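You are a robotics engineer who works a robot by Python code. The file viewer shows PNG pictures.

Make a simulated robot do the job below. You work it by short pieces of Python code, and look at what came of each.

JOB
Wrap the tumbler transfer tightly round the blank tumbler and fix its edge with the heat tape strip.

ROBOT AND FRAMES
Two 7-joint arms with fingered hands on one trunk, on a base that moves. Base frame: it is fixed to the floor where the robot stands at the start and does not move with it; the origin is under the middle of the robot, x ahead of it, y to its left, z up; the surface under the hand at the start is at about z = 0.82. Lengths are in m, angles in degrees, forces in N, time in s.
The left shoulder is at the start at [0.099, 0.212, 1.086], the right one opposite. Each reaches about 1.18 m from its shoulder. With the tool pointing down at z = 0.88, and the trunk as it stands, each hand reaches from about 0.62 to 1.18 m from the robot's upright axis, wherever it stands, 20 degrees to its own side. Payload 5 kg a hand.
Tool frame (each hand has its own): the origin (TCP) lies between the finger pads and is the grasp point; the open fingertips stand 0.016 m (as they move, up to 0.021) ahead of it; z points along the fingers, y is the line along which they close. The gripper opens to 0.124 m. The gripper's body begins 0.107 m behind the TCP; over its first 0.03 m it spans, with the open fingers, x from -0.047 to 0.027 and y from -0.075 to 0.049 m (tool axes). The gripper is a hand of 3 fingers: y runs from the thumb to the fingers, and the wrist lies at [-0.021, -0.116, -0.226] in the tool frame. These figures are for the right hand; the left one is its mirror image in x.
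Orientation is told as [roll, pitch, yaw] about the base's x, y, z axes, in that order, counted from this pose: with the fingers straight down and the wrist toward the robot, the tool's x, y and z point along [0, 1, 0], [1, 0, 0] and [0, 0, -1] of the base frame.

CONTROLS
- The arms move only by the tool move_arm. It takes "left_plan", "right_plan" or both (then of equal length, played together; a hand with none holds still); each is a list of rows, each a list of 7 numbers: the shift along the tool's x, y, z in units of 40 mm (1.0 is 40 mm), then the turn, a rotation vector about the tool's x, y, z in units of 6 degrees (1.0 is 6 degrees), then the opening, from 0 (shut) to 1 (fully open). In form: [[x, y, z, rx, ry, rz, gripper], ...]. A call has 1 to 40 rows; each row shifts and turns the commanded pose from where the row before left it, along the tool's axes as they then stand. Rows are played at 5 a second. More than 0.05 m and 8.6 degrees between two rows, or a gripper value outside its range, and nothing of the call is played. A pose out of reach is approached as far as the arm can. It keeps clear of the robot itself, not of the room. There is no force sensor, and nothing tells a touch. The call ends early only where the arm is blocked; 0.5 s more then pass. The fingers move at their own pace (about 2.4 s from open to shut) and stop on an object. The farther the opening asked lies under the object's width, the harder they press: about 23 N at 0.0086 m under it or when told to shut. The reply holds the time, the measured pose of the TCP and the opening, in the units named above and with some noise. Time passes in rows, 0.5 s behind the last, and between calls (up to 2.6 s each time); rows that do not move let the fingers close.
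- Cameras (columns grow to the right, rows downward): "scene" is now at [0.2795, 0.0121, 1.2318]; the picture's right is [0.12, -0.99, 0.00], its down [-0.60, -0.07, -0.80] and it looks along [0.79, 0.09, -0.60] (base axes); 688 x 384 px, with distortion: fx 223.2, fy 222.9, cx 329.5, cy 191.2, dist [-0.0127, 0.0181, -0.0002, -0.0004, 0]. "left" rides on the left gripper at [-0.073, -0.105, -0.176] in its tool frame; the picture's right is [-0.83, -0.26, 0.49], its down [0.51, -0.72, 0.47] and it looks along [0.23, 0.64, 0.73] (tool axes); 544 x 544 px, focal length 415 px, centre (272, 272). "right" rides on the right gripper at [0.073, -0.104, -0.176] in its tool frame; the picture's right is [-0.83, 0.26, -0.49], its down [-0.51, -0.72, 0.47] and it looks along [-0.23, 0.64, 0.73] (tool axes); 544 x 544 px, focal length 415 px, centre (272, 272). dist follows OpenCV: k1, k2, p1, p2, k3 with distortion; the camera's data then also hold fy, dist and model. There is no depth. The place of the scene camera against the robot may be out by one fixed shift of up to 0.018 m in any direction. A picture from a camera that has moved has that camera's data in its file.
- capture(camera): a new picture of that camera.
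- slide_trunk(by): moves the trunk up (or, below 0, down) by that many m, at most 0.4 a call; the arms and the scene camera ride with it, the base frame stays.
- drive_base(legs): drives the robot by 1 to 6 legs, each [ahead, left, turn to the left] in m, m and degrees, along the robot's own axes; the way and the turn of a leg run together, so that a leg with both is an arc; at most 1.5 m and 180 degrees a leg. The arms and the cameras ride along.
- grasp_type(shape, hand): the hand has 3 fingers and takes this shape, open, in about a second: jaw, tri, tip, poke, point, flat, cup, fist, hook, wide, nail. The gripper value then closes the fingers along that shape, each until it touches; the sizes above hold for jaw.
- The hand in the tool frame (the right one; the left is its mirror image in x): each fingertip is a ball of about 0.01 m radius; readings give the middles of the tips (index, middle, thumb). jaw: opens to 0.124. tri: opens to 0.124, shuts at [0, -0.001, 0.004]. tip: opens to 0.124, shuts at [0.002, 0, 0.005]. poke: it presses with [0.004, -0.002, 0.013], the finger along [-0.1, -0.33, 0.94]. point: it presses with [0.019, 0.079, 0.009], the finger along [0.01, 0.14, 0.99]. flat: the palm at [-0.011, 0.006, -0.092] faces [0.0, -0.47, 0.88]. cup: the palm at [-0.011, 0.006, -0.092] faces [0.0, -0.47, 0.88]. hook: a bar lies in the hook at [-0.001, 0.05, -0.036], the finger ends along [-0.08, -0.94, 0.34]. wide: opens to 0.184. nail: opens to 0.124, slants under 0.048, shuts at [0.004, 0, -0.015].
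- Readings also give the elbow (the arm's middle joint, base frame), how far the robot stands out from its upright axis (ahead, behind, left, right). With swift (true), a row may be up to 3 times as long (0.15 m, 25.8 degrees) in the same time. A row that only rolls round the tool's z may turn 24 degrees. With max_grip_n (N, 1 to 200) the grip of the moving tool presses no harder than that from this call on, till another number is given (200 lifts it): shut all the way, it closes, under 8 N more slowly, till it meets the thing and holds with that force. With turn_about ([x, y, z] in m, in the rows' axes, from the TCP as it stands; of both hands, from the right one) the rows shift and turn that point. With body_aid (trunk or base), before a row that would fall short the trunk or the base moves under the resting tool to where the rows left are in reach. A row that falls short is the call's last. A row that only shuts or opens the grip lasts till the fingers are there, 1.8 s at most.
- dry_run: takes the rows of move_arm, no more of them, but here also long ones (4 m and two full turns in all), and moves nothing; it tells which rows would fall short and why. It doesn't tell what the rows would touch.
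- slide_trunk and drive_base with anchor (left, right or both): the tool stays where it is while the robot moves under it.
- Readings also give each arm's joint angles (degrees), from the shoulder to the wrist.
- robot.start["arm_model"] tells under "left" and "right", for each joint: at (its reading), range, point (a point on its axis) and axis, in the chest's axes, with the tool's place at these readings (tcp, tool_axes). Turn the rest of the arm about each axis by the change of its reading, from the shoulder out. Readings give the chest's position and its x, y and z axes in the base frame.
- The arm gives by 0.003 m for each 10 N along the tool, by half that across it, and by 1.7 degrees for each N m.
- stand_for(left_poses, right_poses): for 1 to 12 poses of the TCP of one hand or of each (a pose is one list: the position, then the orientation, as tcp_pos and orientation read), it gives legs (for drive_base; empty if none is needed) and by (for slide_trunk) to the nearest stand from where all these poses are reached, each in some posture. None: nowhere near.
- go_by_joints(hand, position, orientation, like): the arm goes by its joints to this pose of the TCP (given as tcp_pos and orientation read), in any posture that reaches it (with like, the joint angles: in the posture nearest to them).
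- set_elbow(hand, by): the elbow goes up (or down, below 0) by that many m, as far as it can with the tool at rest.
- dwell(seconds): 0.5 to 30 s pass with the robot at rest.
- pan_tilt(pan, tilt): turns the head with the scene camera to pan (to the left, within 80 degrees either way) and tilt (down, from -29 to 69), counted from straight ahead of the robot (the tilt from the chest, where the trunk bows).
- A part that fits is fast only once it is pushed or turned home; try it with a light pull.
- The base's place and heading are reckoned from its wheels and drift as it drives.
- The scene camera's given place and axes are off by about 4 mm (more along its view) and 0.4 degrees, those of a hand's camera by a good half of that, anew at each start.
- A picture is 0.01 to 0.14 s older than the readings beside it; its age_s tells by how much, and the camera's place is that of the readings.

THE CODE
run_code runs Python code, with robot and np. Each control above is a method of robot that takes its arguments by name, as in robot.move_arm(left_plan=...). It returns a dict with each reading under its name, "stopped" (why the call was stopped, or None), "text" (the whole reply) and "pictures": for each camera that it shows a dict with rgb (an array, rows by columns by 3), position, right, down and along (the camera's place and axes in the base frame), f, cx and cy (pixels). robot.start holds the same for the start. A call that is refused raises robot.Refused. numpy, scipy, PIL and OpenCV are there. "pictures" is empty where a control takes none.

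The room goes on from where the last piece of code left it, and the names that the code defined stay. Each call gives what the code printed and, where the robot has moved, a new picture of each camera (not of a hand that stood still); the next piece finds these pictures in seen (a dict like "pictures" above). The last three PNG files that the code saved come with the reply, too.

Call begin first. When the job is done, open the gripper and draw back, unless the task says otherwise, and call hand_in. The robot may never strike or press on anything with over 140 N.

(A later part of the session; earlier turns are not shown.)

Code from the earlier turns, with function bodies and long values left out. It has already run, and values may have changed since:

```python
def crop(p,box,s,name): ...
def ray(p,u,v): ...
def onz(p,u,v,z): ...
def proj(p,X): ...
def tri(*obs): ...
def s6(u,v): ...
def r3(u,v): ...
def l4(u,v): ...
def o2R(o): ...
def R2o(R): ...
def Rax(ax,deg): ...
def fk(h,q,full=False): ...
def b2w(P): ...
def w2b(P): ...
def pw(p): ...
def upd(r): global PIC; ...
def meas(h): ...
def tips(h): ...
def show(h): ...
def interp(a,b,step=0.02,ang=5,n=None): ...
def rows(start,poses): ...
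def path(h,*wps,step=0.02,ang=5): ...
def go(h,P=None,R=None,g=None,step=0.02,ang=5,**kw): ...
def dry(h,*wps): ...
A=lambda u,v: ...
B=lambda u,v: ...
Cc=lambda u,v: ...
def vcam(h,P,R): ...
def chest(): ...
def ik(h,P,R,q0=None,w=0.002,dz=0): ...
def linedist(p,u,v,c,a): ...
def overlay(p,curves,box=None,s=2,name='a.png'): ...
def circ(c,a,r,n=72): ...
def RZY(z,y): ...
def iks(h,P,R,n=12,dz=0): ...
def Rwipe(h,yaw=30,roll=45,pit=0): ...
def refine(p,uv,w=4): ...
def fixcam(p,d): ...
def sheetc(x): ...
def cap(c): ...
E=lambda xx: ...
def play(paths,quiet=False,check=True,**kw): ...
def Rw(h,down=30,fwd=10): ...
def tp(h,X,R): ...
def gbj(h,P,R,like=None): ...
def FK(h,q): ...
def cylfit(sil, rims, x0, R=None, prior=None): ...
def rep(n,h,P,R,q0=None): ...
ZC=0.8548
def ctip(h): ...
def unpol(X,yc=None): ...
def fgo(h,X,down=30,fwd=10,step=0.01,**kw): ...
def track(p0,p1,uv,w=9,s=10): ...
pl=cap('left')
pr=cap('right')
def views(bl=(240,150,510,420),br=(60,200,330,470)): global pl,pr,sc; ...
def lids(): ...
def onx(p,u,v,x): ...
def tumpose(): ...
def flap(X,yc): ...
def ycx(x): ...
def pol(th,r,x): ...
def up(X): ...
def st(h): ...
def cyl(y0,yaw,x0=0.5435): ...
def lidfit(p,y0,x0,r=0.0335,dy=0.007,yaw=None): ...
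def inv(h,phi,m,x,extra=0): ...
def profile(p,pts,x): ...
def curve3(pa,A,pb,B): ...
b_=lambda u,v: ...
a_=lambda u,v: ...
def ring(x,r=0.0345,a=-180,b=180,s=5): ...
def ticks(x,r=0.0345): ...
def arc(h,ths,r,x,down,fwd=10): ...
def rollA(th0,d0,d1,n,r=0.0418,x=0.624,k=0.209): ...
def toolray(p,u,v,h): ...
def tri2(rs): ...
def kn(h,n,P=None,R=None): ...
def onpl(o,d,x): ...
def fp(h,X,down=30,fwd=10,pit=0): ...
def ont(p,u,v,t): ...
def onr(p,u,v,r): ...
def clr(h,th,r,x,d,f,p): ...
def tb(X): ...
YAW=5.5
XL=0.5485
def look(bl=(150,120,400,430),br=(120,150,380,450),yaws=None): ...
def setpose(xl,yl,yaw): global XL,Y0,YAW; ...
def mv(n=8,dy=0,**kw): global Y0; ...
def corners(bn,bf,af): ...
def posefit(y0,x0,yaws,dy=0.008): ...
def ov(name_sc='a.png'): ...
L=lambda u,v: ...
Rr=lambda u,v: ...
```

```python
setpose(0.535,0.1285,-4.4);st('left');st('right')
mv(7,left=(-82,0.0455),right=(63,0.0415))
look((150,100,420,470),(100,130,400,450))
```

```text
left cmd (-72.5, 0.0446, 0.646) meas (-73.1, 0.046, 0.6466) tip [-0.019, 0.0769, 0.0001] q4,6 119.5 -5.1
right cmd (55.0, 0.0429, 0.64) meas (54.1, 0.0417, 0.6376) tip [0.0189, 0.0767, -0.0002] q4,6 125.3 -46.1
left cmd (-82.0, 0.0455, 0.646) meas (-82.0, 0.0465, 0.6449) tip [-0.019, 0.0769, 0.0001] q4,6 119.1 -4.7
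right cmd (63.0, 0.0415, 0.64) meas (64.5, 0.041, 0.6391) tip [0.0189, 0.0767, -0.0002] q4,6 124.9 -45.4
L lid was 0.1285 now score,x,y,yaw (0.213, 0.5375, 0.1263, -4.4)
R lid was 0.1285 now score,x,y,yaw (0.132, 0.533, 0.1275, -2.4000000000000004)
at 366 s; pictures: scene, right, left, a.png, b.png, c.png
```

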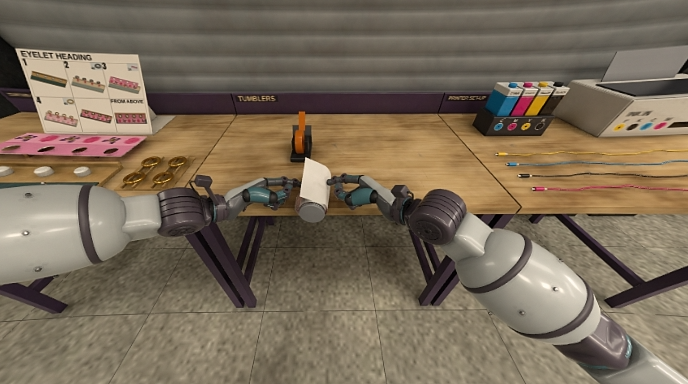

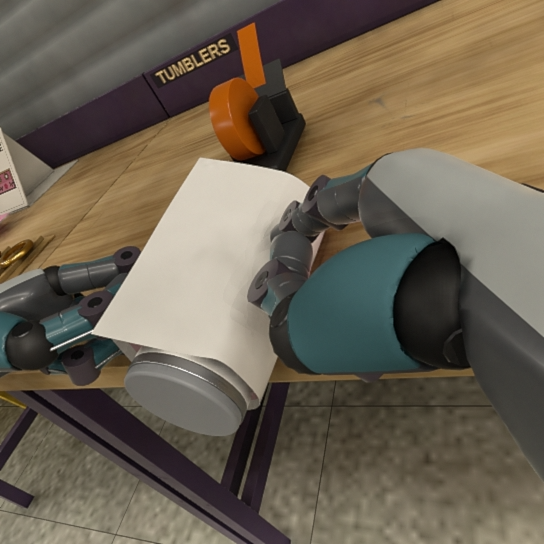

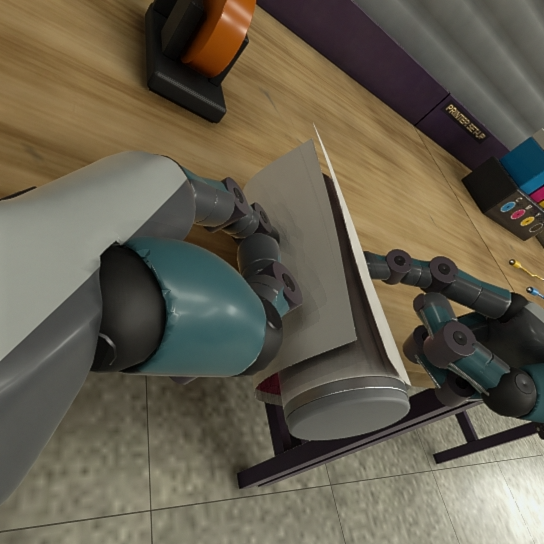

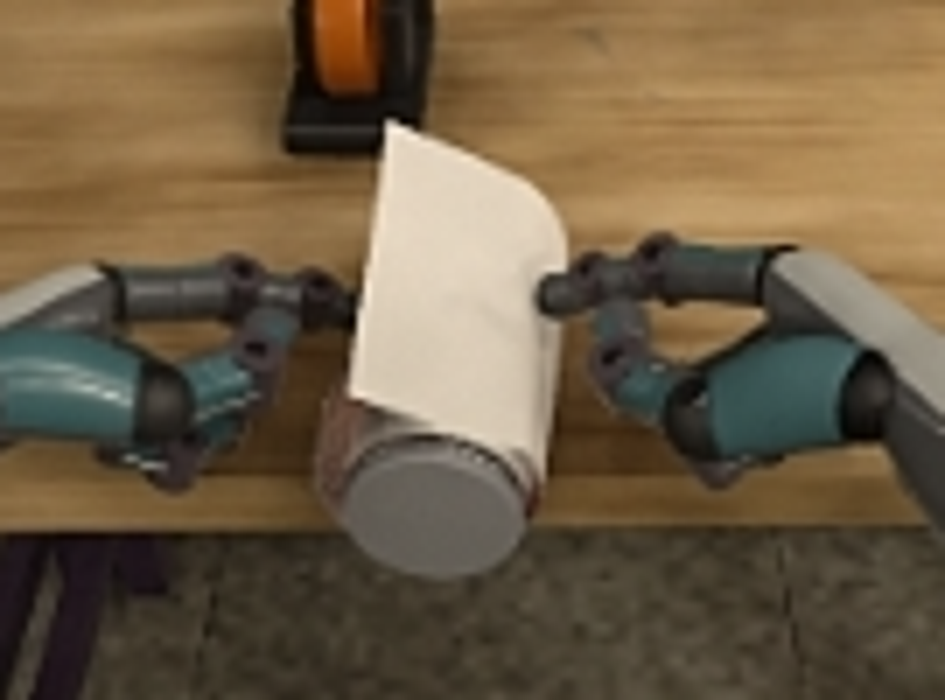

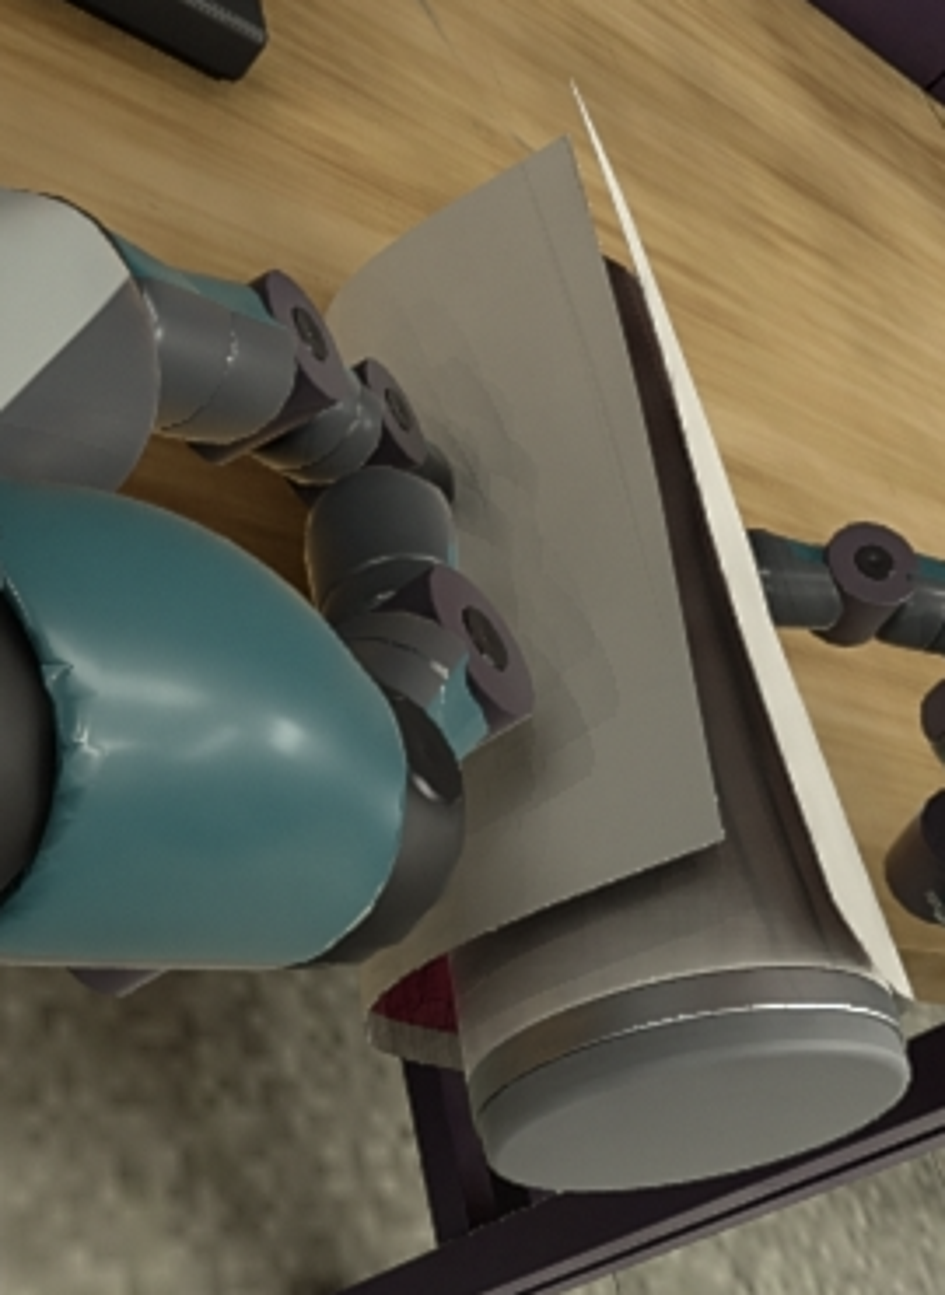

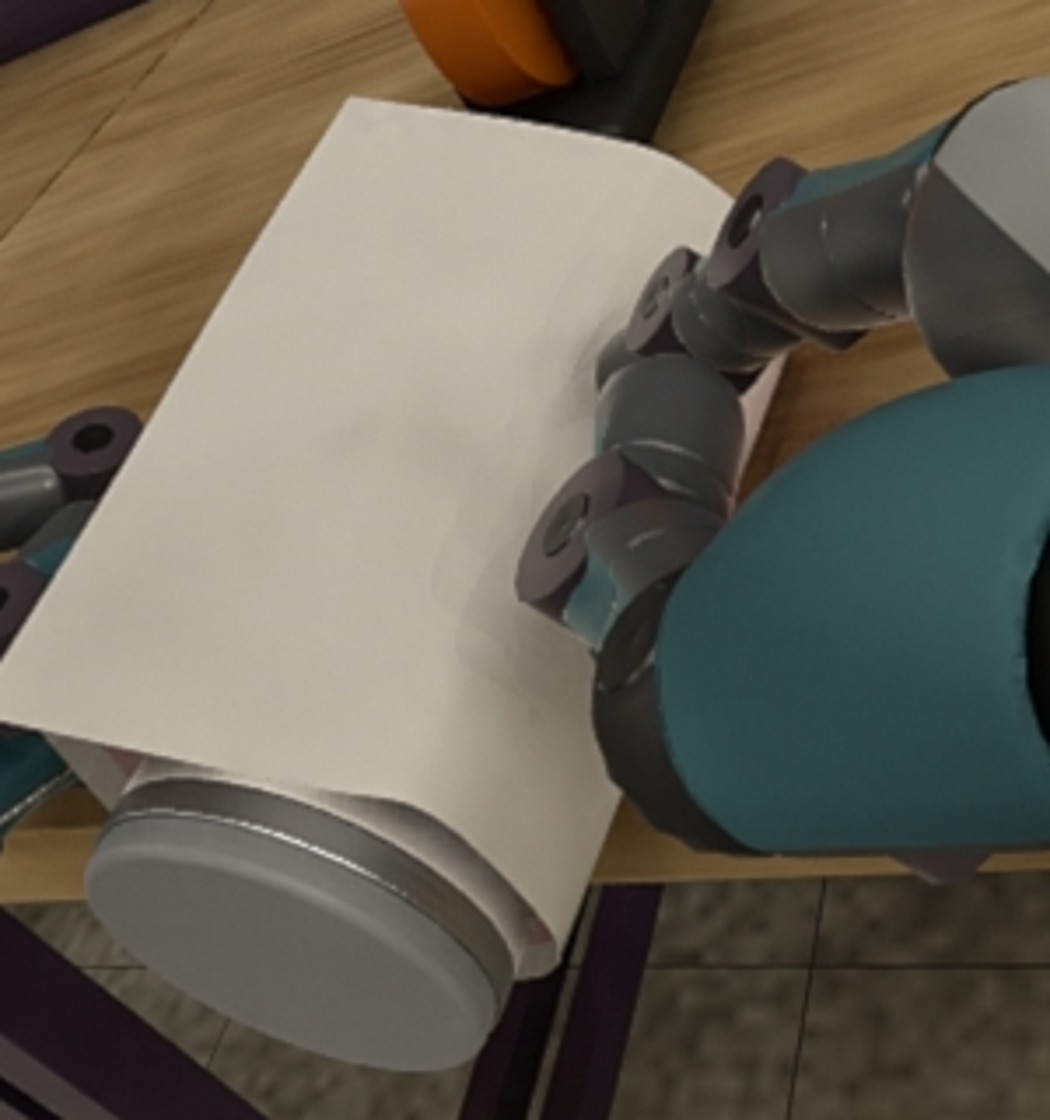

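```python
setpose(0.5355,0.1275,-4.0);st('left');st('right')
def ont(p,u,v,t):
    a=np.array([np.cos(np.radians(YAW)),np.sin(np.radians(YAW)),0]);c=np.array([XL,ycx(XL),ZC]);o,d=ray(p,u,v);return o+d*(t-(o-c)@a)/(d@a)
def onr(p,u,v,r):
    a=np.array([np.cos(np.radians(YAW)),np.sin(np.radians(YAW)),0]);c=np.array([XL,ycx(XL),ZC]);o,d=ray(p,u,v)
    o2=o-c-((o-c)@a)*a;d2=d-(d@a)*a;A=d2@d2;B=o2@d2;C=o2@o2-r*r;D=B*B-A*C
    return o+d*(-B-np.sqrt(max(D,0)))/A
X,e=tri(L(573,80),Rr(350,97));print('Bfar',X,e,tb(X))
for t in [0.010,0.014]: print('Bnear',tb(ont(pr,93,333,t)))
for uv in [(150,755),(300,790),(400,800),(500,880),(555,950)]: print(uv,tb(ont(*Rr(*uv),0.014)))
for t in [0.024,0.028]: print('Anear',tb(ont(*L(724,839),t)),' Afar',tb(ont(*L(568,137),t+0.16)))
print(tb(tips('left')[0]),tb(tips('right')[0]))
ov()
```

```text
left cmd (-82.0, 0.0457, 0.646) meas (-82.1, 0.0467, 0.6449) tip [-0.019, 0.0769, 0.0001] q4,6 119.1 -4.7
right cmd (62.9, 0.0413, 0.64) meas (64.4, 0.0408, 0.6391) tip [0.0189, 0.0767, -0.0002] q4,6 124.9 -45.4
Bfar [0.7076 0.1539 0.9144] [0.0023, 0.0023] th -32.7 r 0.0708 t 0.1698 | flat(B) -74.6 flat(A) 9.1
Bnear th -32.9 r 0.0593 t 0.0100 | flat(B) -58.6 flat(A) -7.3
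Bnear th -42.8 r 0.0610 t 0.0140 | flat(B) -70.7 flat(A) -14.8
(150, 755) th -21.5 r 0.0347 t 0.0140 | flat(B) -21.5 flat(A) -21.5
(300, 790) th 25.5 r 0.0256 t 0.0140 | flat(B) 25.5 flat(A) 25.5
(400, 800) th 53.8 r 0.0351 t 0.0140 | flat(B) 53.7 flat(A) 53.9
(500, 880) th 90.1 r 0.0334 t 0.0140 | flat(B) 90.1 flat(A) 90.1
(555, 950) th 122.9 r 0.0380 t 0.0140 | flat(B) 121.3 flat(A) 124.6
Anear th -38.1 r 0.0549 t 0.0240 | flat(B) -57.9 flat(A) -18.3  Afar th -25.1 r 0.0511 t 0.1840 | flat(B) -40.2 flat(A) -10.0
Anear th -34.9 r 0.0464 t 0.0280 | flat(B) -44.5 flat(A) -25.4  Afar th -23.1 r 0.0485 t 0.1880 | flat(B) -35.0 flat(A) -11.2
th -82.0 r 0.0466 t 0.1065 | flat(B) -91.8 flat(A) -72.3 th 64.3 r 0.0407 t 0.1064 | flat(B) 60.5 flat(A) 68.1
at 366 s; pictures: a.png, b.png, c.png
```

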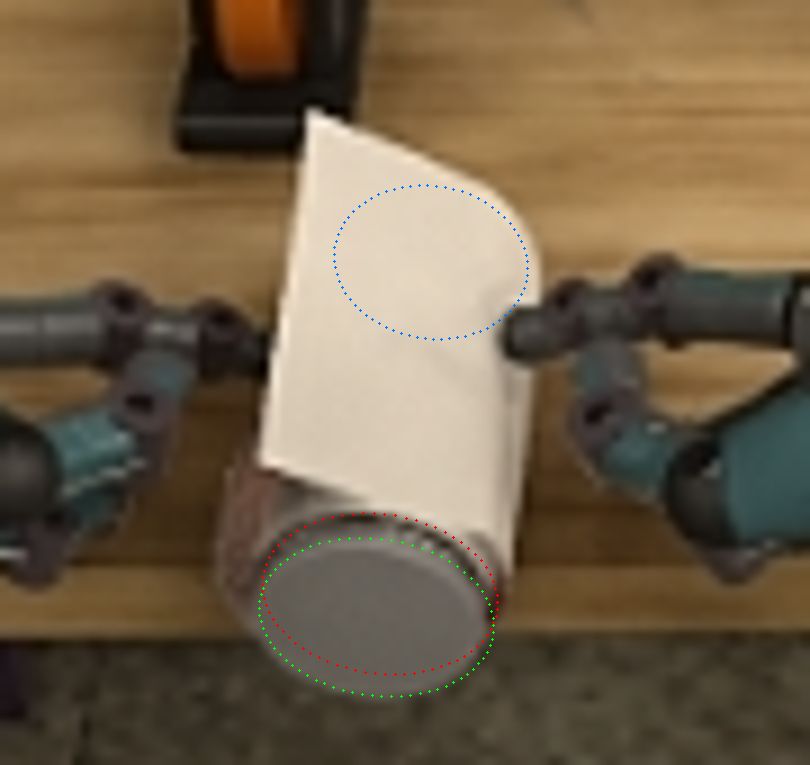

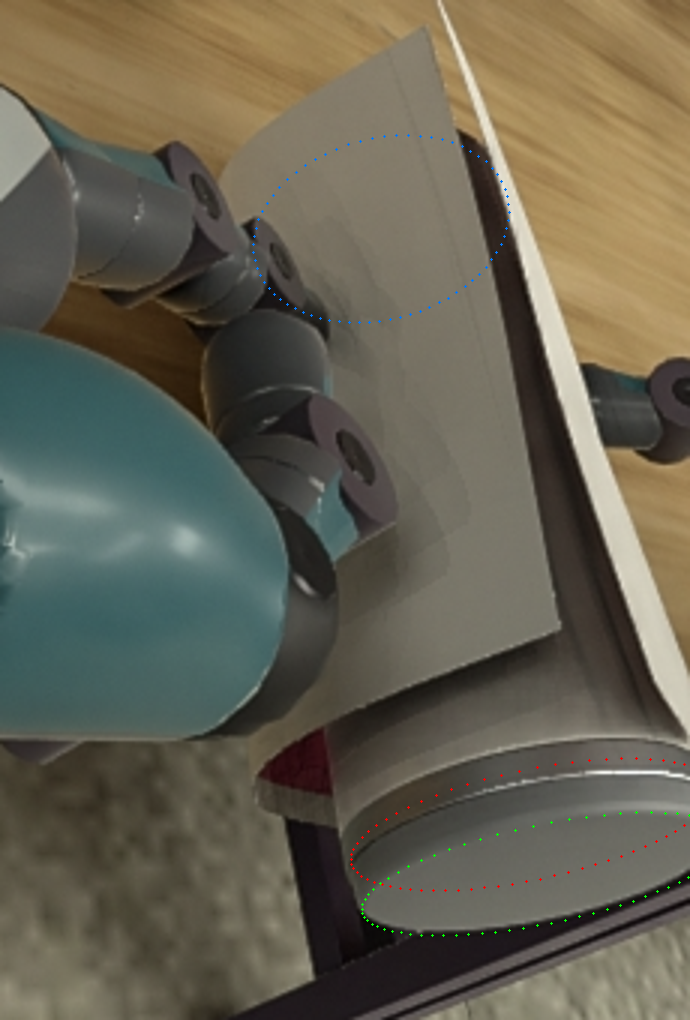

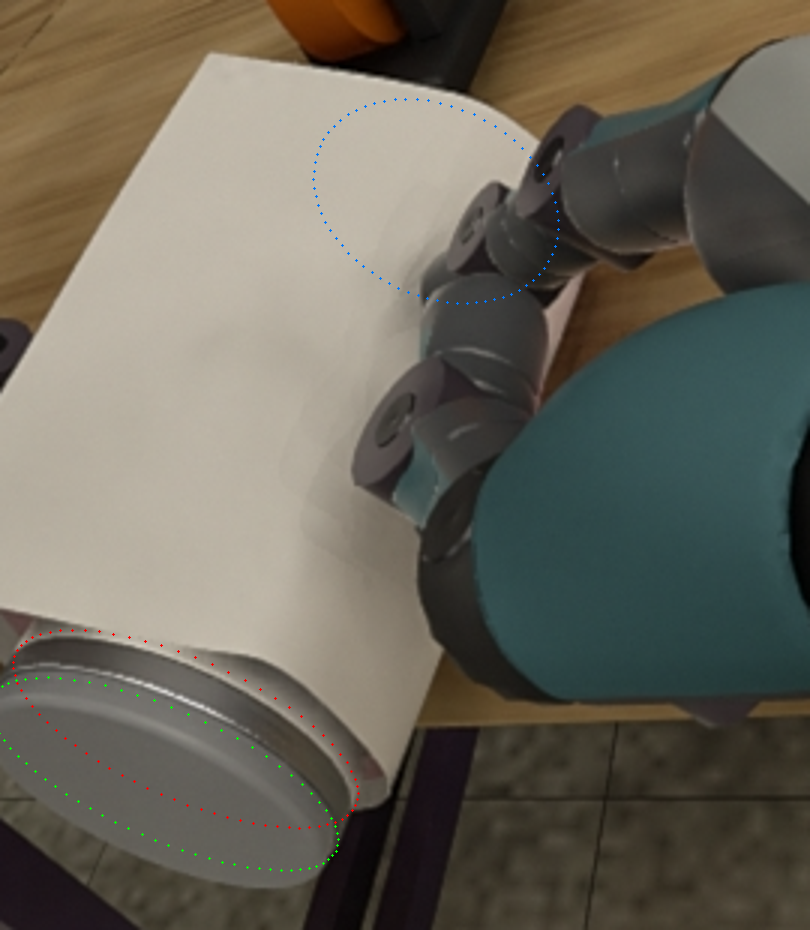

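```python
setpose(0.535,0.129,-4.3);st('left');st('right')
mv(3,left=(-81,0.0432))
mv(10,dy=0.013,left=(-81,0.0430),right=(58,0.0418))
look((150,100,420,470),(60,130,400,450))
```

```text
left cmd (-81.9, 0.0448, 0.646) meas (-81.9, 0.0458, 0.6449) tip [-0.019, 0.0769, 0.0001] q4,6 119.1 -4.7
right cmd (63.4, 0.0421, 0.64) meas (64.9, 0.0416, 0.6391) tip [0.0189, 0.0767, -0.0002] q4,6 124.9 -45.4
left cmd (-81.0, 0.043, 0.646) meas (-84.3, 0.0438, 0.6463) tip [-0.019, 0.0769, 0.0001] q4,6 118.7 -2.8
right cmd (58.0, 0.0418, 0.64) meas (57.6, 0.0437, 0.6391) tip [0.0189, 0.0771, 0.0006] q4,6 125.1 -47.1
L lid was 0.142 now score,x,y,yaw (0.21, 0.5365, 0.1394, -4.3)
R lid was 0.142 now score,x,y,yaw (0.137, 0.535, 0.141, -2.3)
at 369 s; pictures: scene, right, left, a.png, b.png, c.png
```

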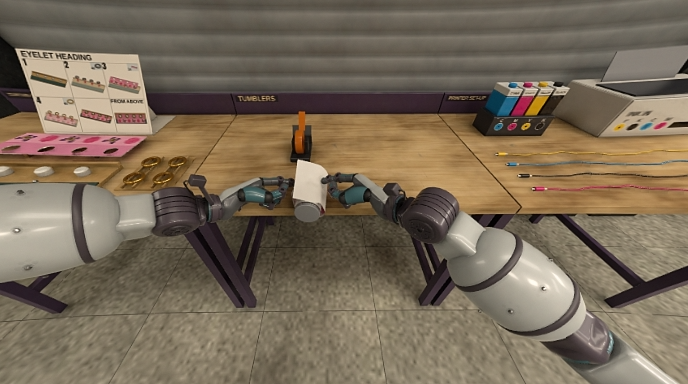

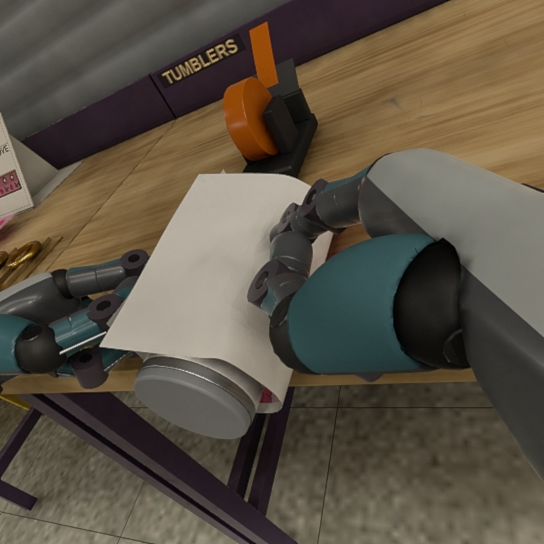

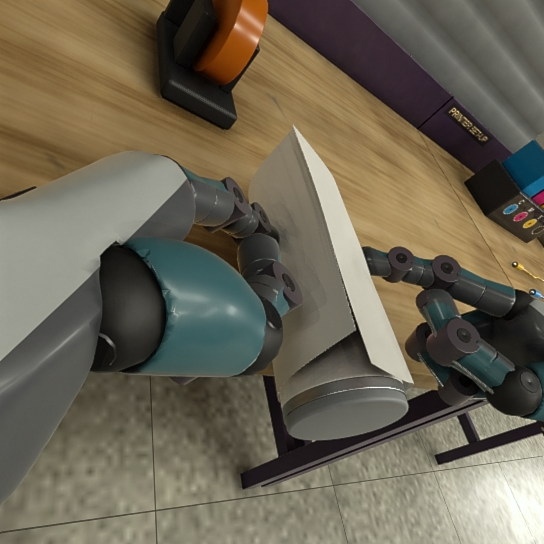

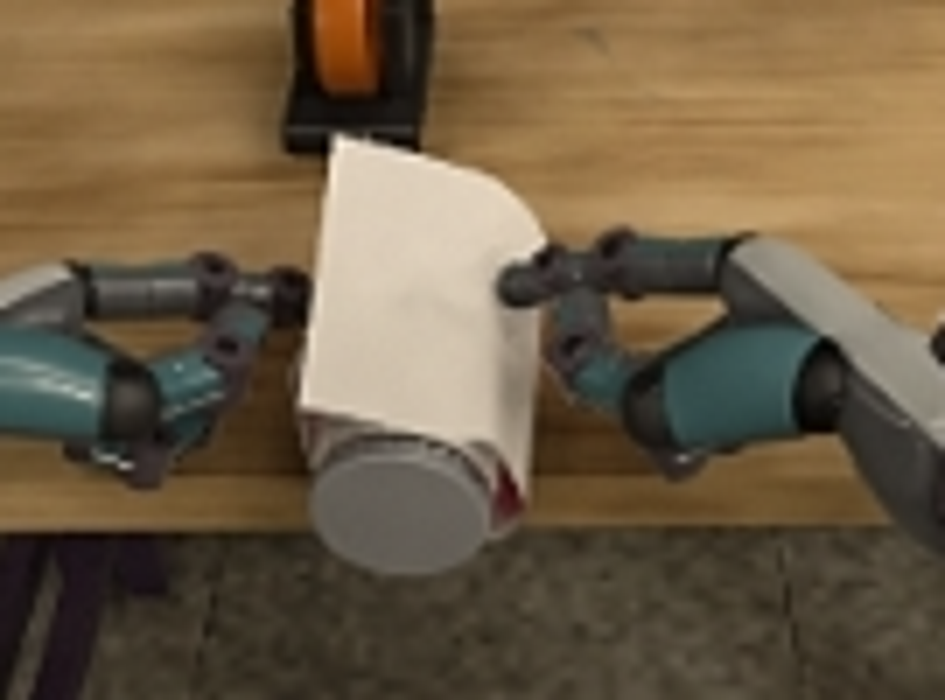

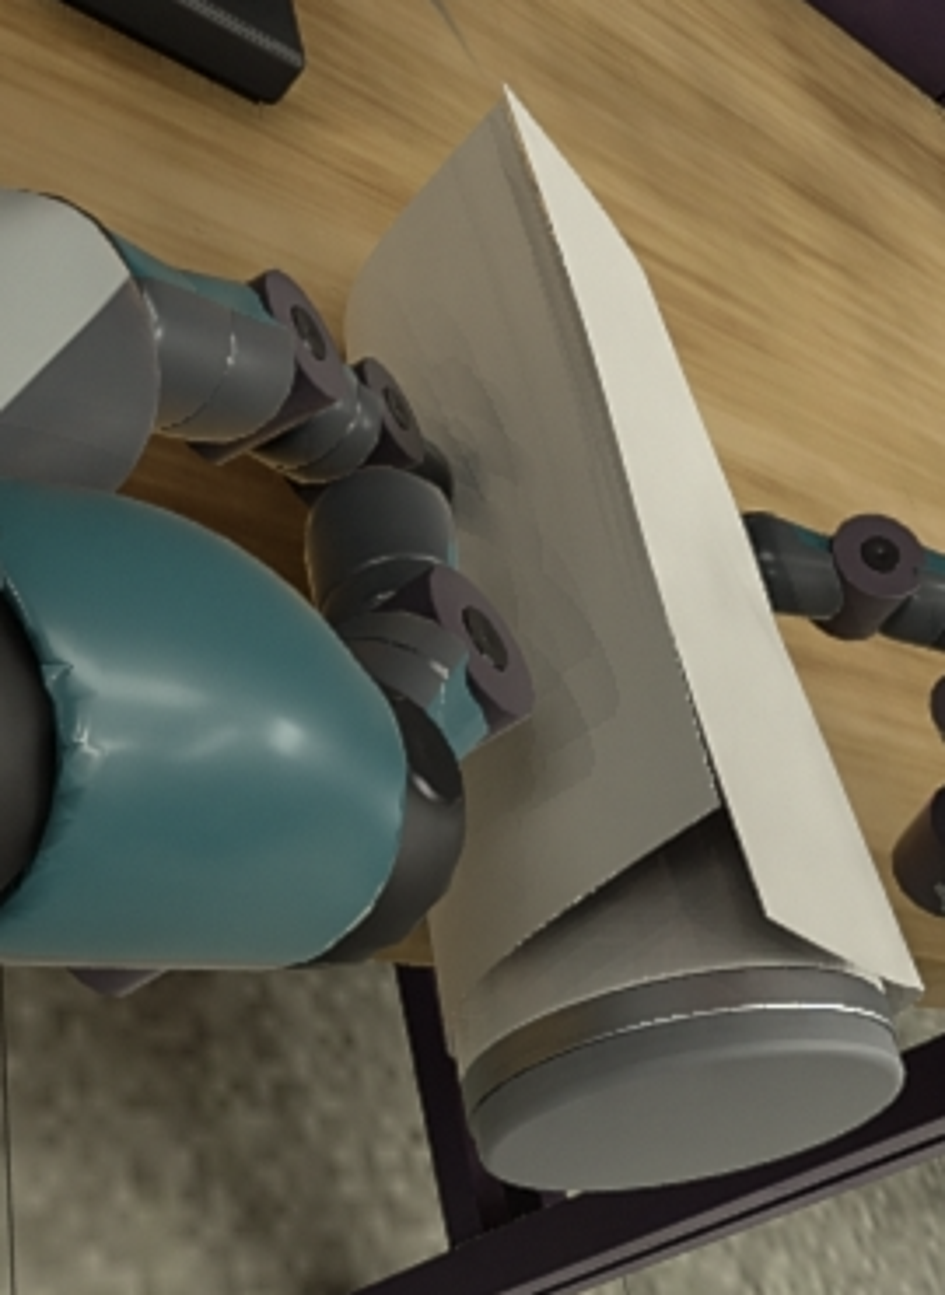

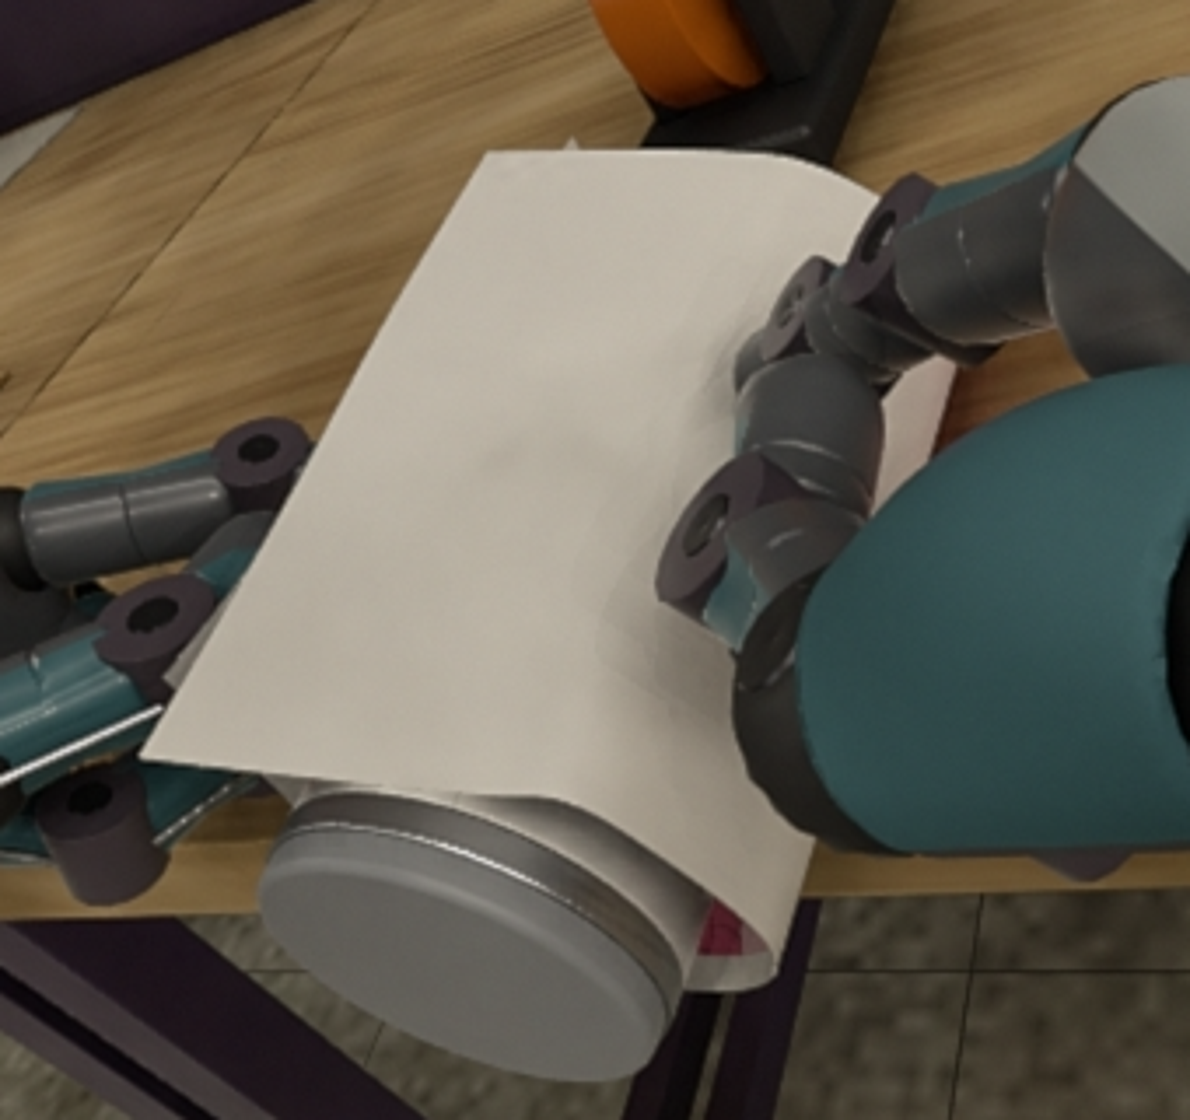

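```python
setpose(0.5355,0.1412,-3.8)
Rr=lambda u,v:(pr,60+u/3.5,130+v/3.5)
for n,o in [('Bnear',(L(768,917),Rr(140,757))),('Bfar',(L(505,87),Rr(487,152))),('Anear',(L(720,805),Rr(165,680)))]:
    X,e=tri(*o);print(n,X,e,tb(X))
print('Afar',tb(ont(*Rr(572,138),0.186)))
st('left');st('right')
crop(pl,(310,280,410,400),8,'b.png');crop(pr,(80,280,180,380),8,'c.png')
```

```text
Bnear [0.5467 0.1745 0.9027] [0.0009, 0.0009] th -35.3 r 0.0587 t 0.0090 | flat(B) -60.2 flat(A) -10.4
Bfar [0.7067 0.1766 0.9085] [0.0013, 0.0013] th -41.0 r 0.0711 t 0.1685 | flat(B) -83.4 flat(A) 1.3
Anear [0.5612 0.1786 0.9039] [0.0011, 0.0011] th -38.5 r 0.0627 t 0.0232 | flat(B) -68.8 flat(A) -8.1
Afar th -42.4 r 0.0563 t 0.1860 | flat(B) -64.2 flat(A) -20.7
left cmd (-81.0, 0.0428, 0.646) meas (-84.3, 0.0436, 0.6463) tip [-0.019, 0.0769, 0.0001] q4,6 118.7 -2.8
right cmd (58.1, 0.0419, 0.64) meas (57.7, 0.0438, 0.6391) tip [0.0189, 0.0771, 0.0006] q4,6 125.1 -47.1
at 369 s; pictures: b.png, c.png
```

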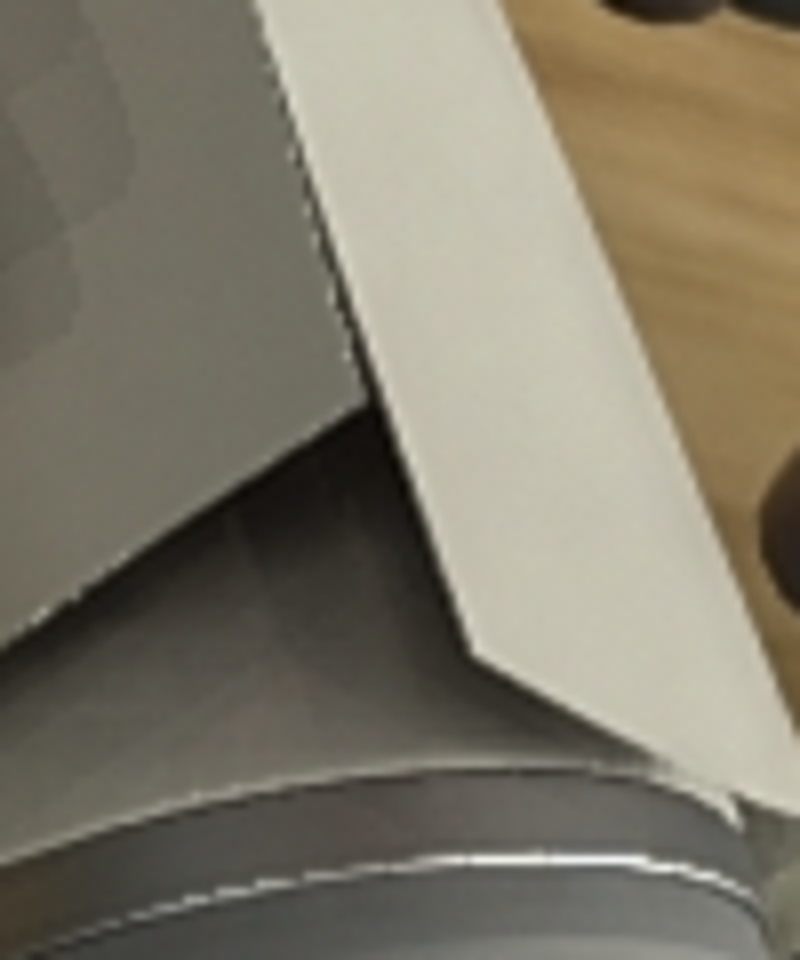

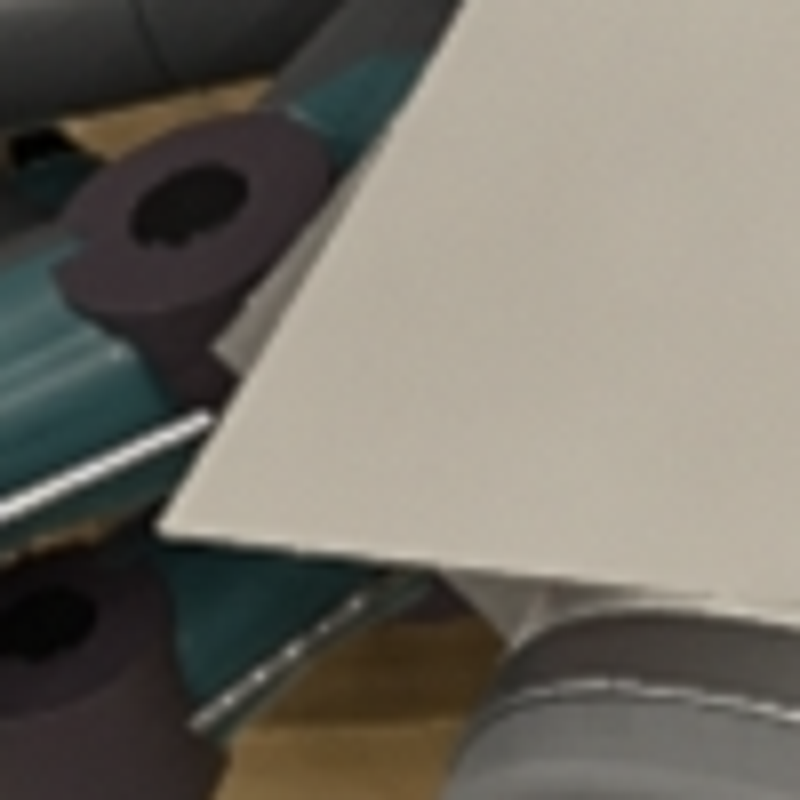

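```python
print(clr('left',-88,0.043,0.646,25,-2,8)[0])
mv(5,left=(-88,0.0428,None,25))
mv(6,right=(46,0.042))
look((150,100,420,470),(60,130,400,450))
```

```text
left (-88, 0.646, 25, -2, 8) ['PIP th -95.1 r 0.0922 t 0.0608 z0.847', 'thumb th -70.8 r 0.0737 t 0.0702 z0.879']
[0.5675 0.187  0.8507]
left cmd (-88.0, 0.0428, 0.646) meas (-89.1, 0.0453, 0.6462) tip [-0.019, 0.0769, 0.0001] q4,6 118.9 -4.3
right cmd (46.0, 0.042, 0.64) meas (46.8, 0.0418, 0.6388) tip [0.0191, 0.0764, 0.0] q4,6 125.3 -48.3
L lid was 0.1412 now score,x,y,yaw (0.219, 0.537, 0.1394, -3.8)
R lid was 0.1412 now score,x,y,yaw (0.157, 0.535, 0.1402, -1.7999999999999998)
at 372 s; pictures: scene, right, left, a.png, b.png, c.png
```

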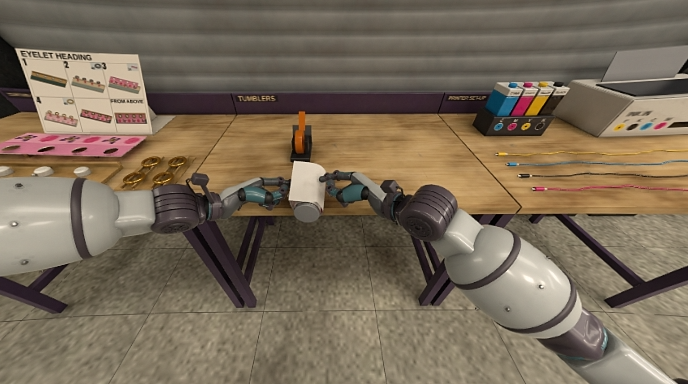

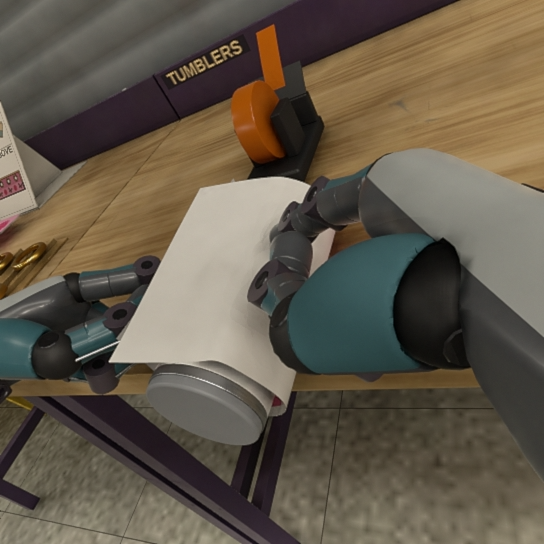

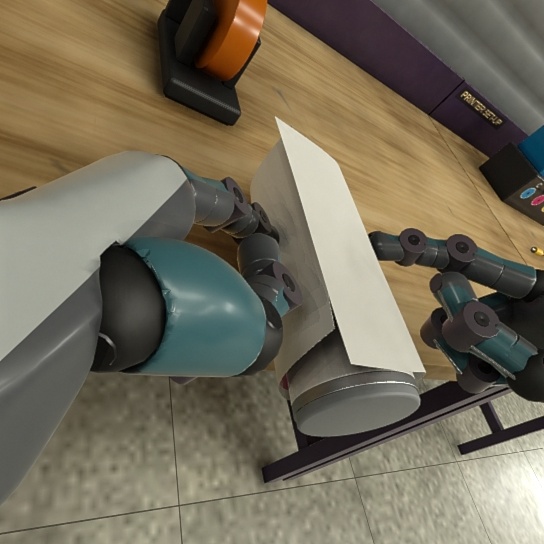

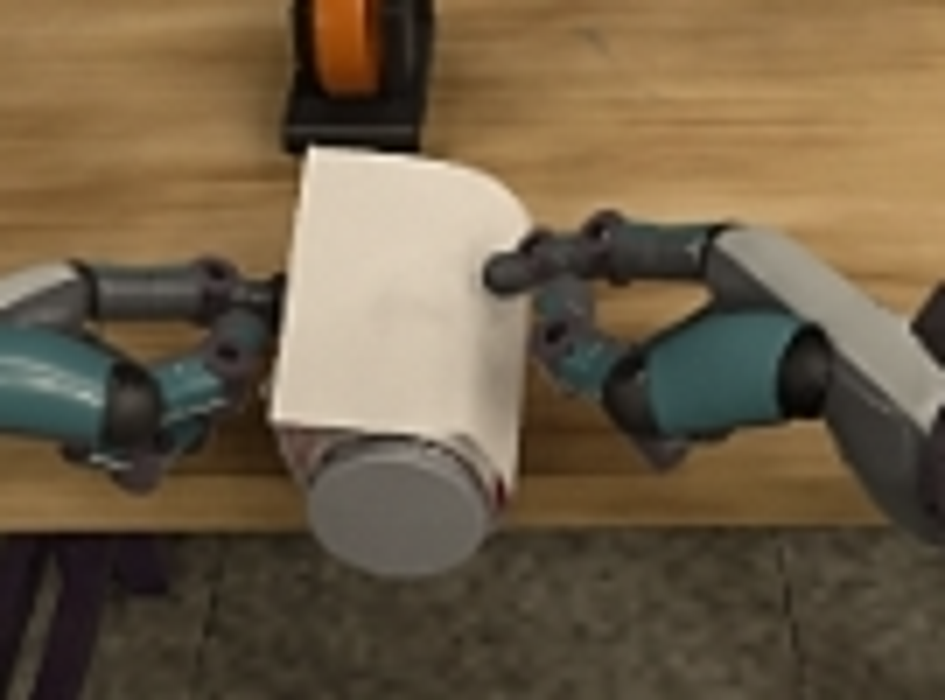

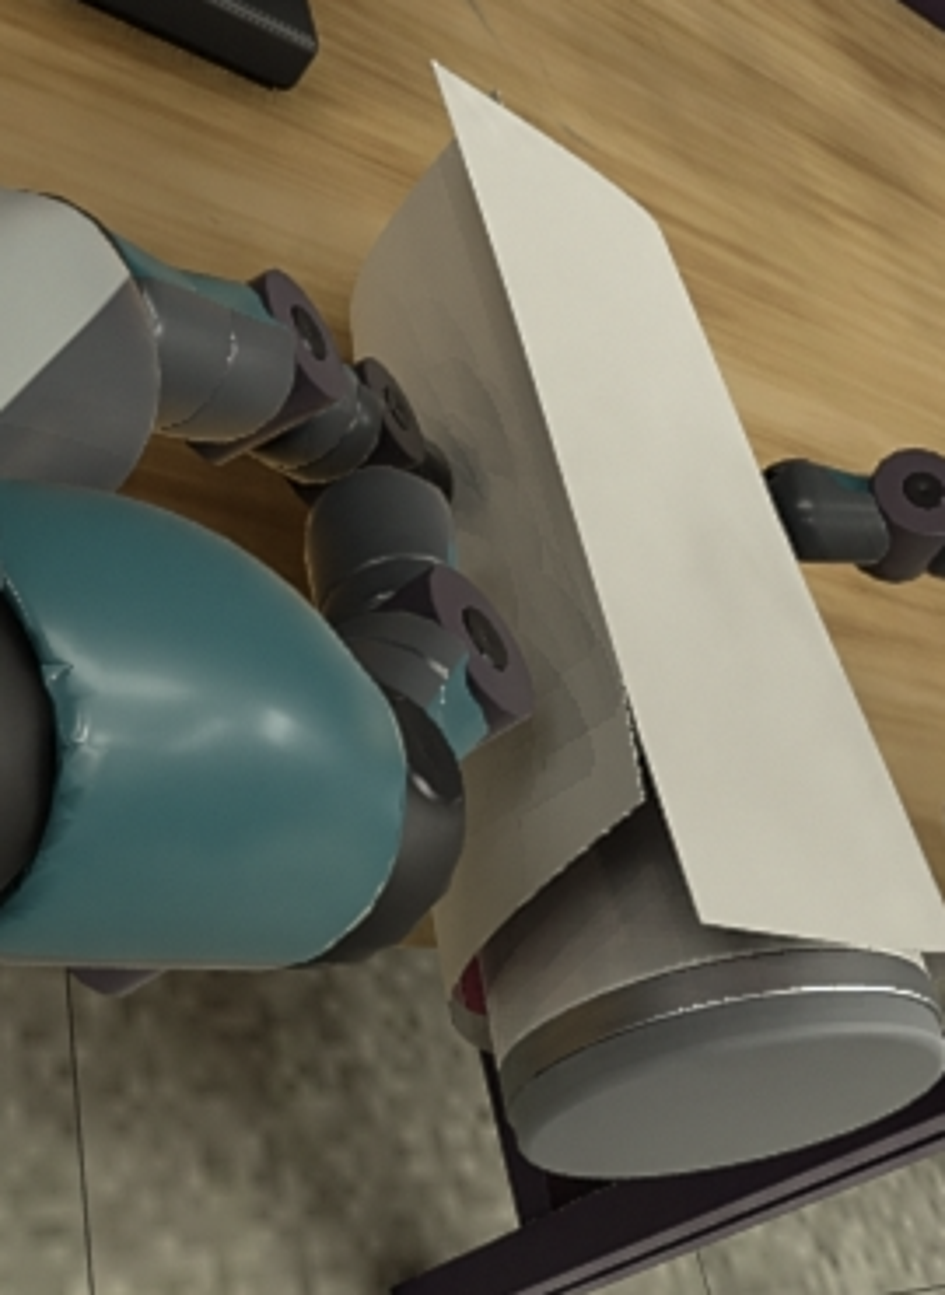

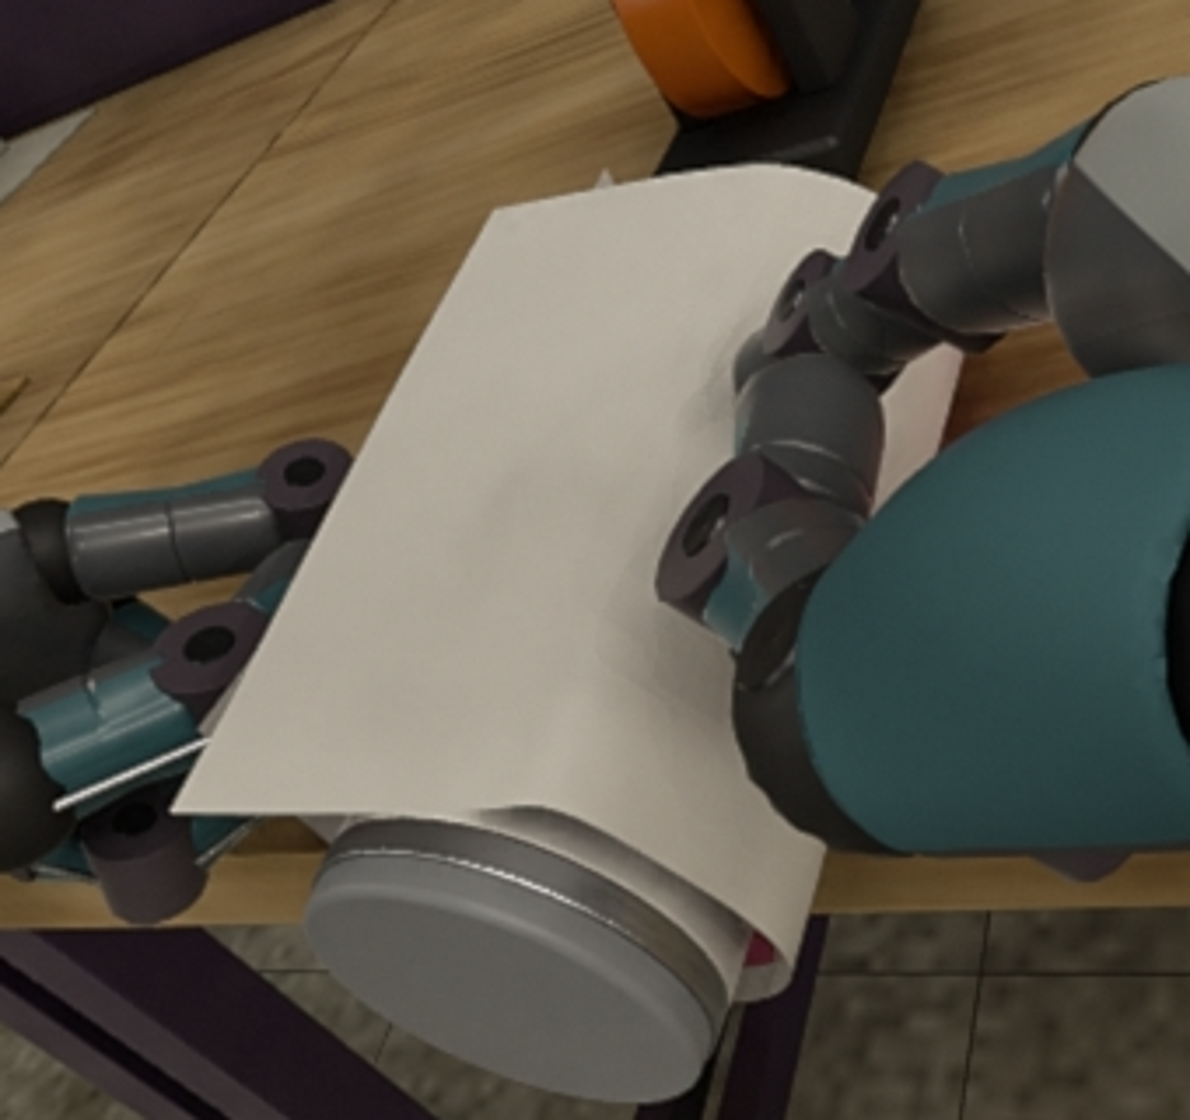

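```python
mv(7,right=(56,0.0475))
look((150,100,420,470),(60,100,400,450))
```

```text
left cmd (-88.0, 0.0428, 0.646) meas (-88.9, 0.0452, 0.6461) tip [-0.019, 0.0769, 0.0001] q4,6 118.9 -4.3
right cmd (56.0, 0.0475, 0.64) meas (54.9, 0.0492, 0.6373) tip [0.0191, 0.0764, 0.0] q4,6 125.5 -47.5
L lid was 0.1412 now score,x,y,yaw (0.22, 0.537, 0.1386, -3.8)
R lid was 0.1412 now score,x,y,yaw (0.135, 0.534, 0.1398, -1.7999999999999998)
at 374 s; pictures: scene, right, a.png, b.png, c.png
```

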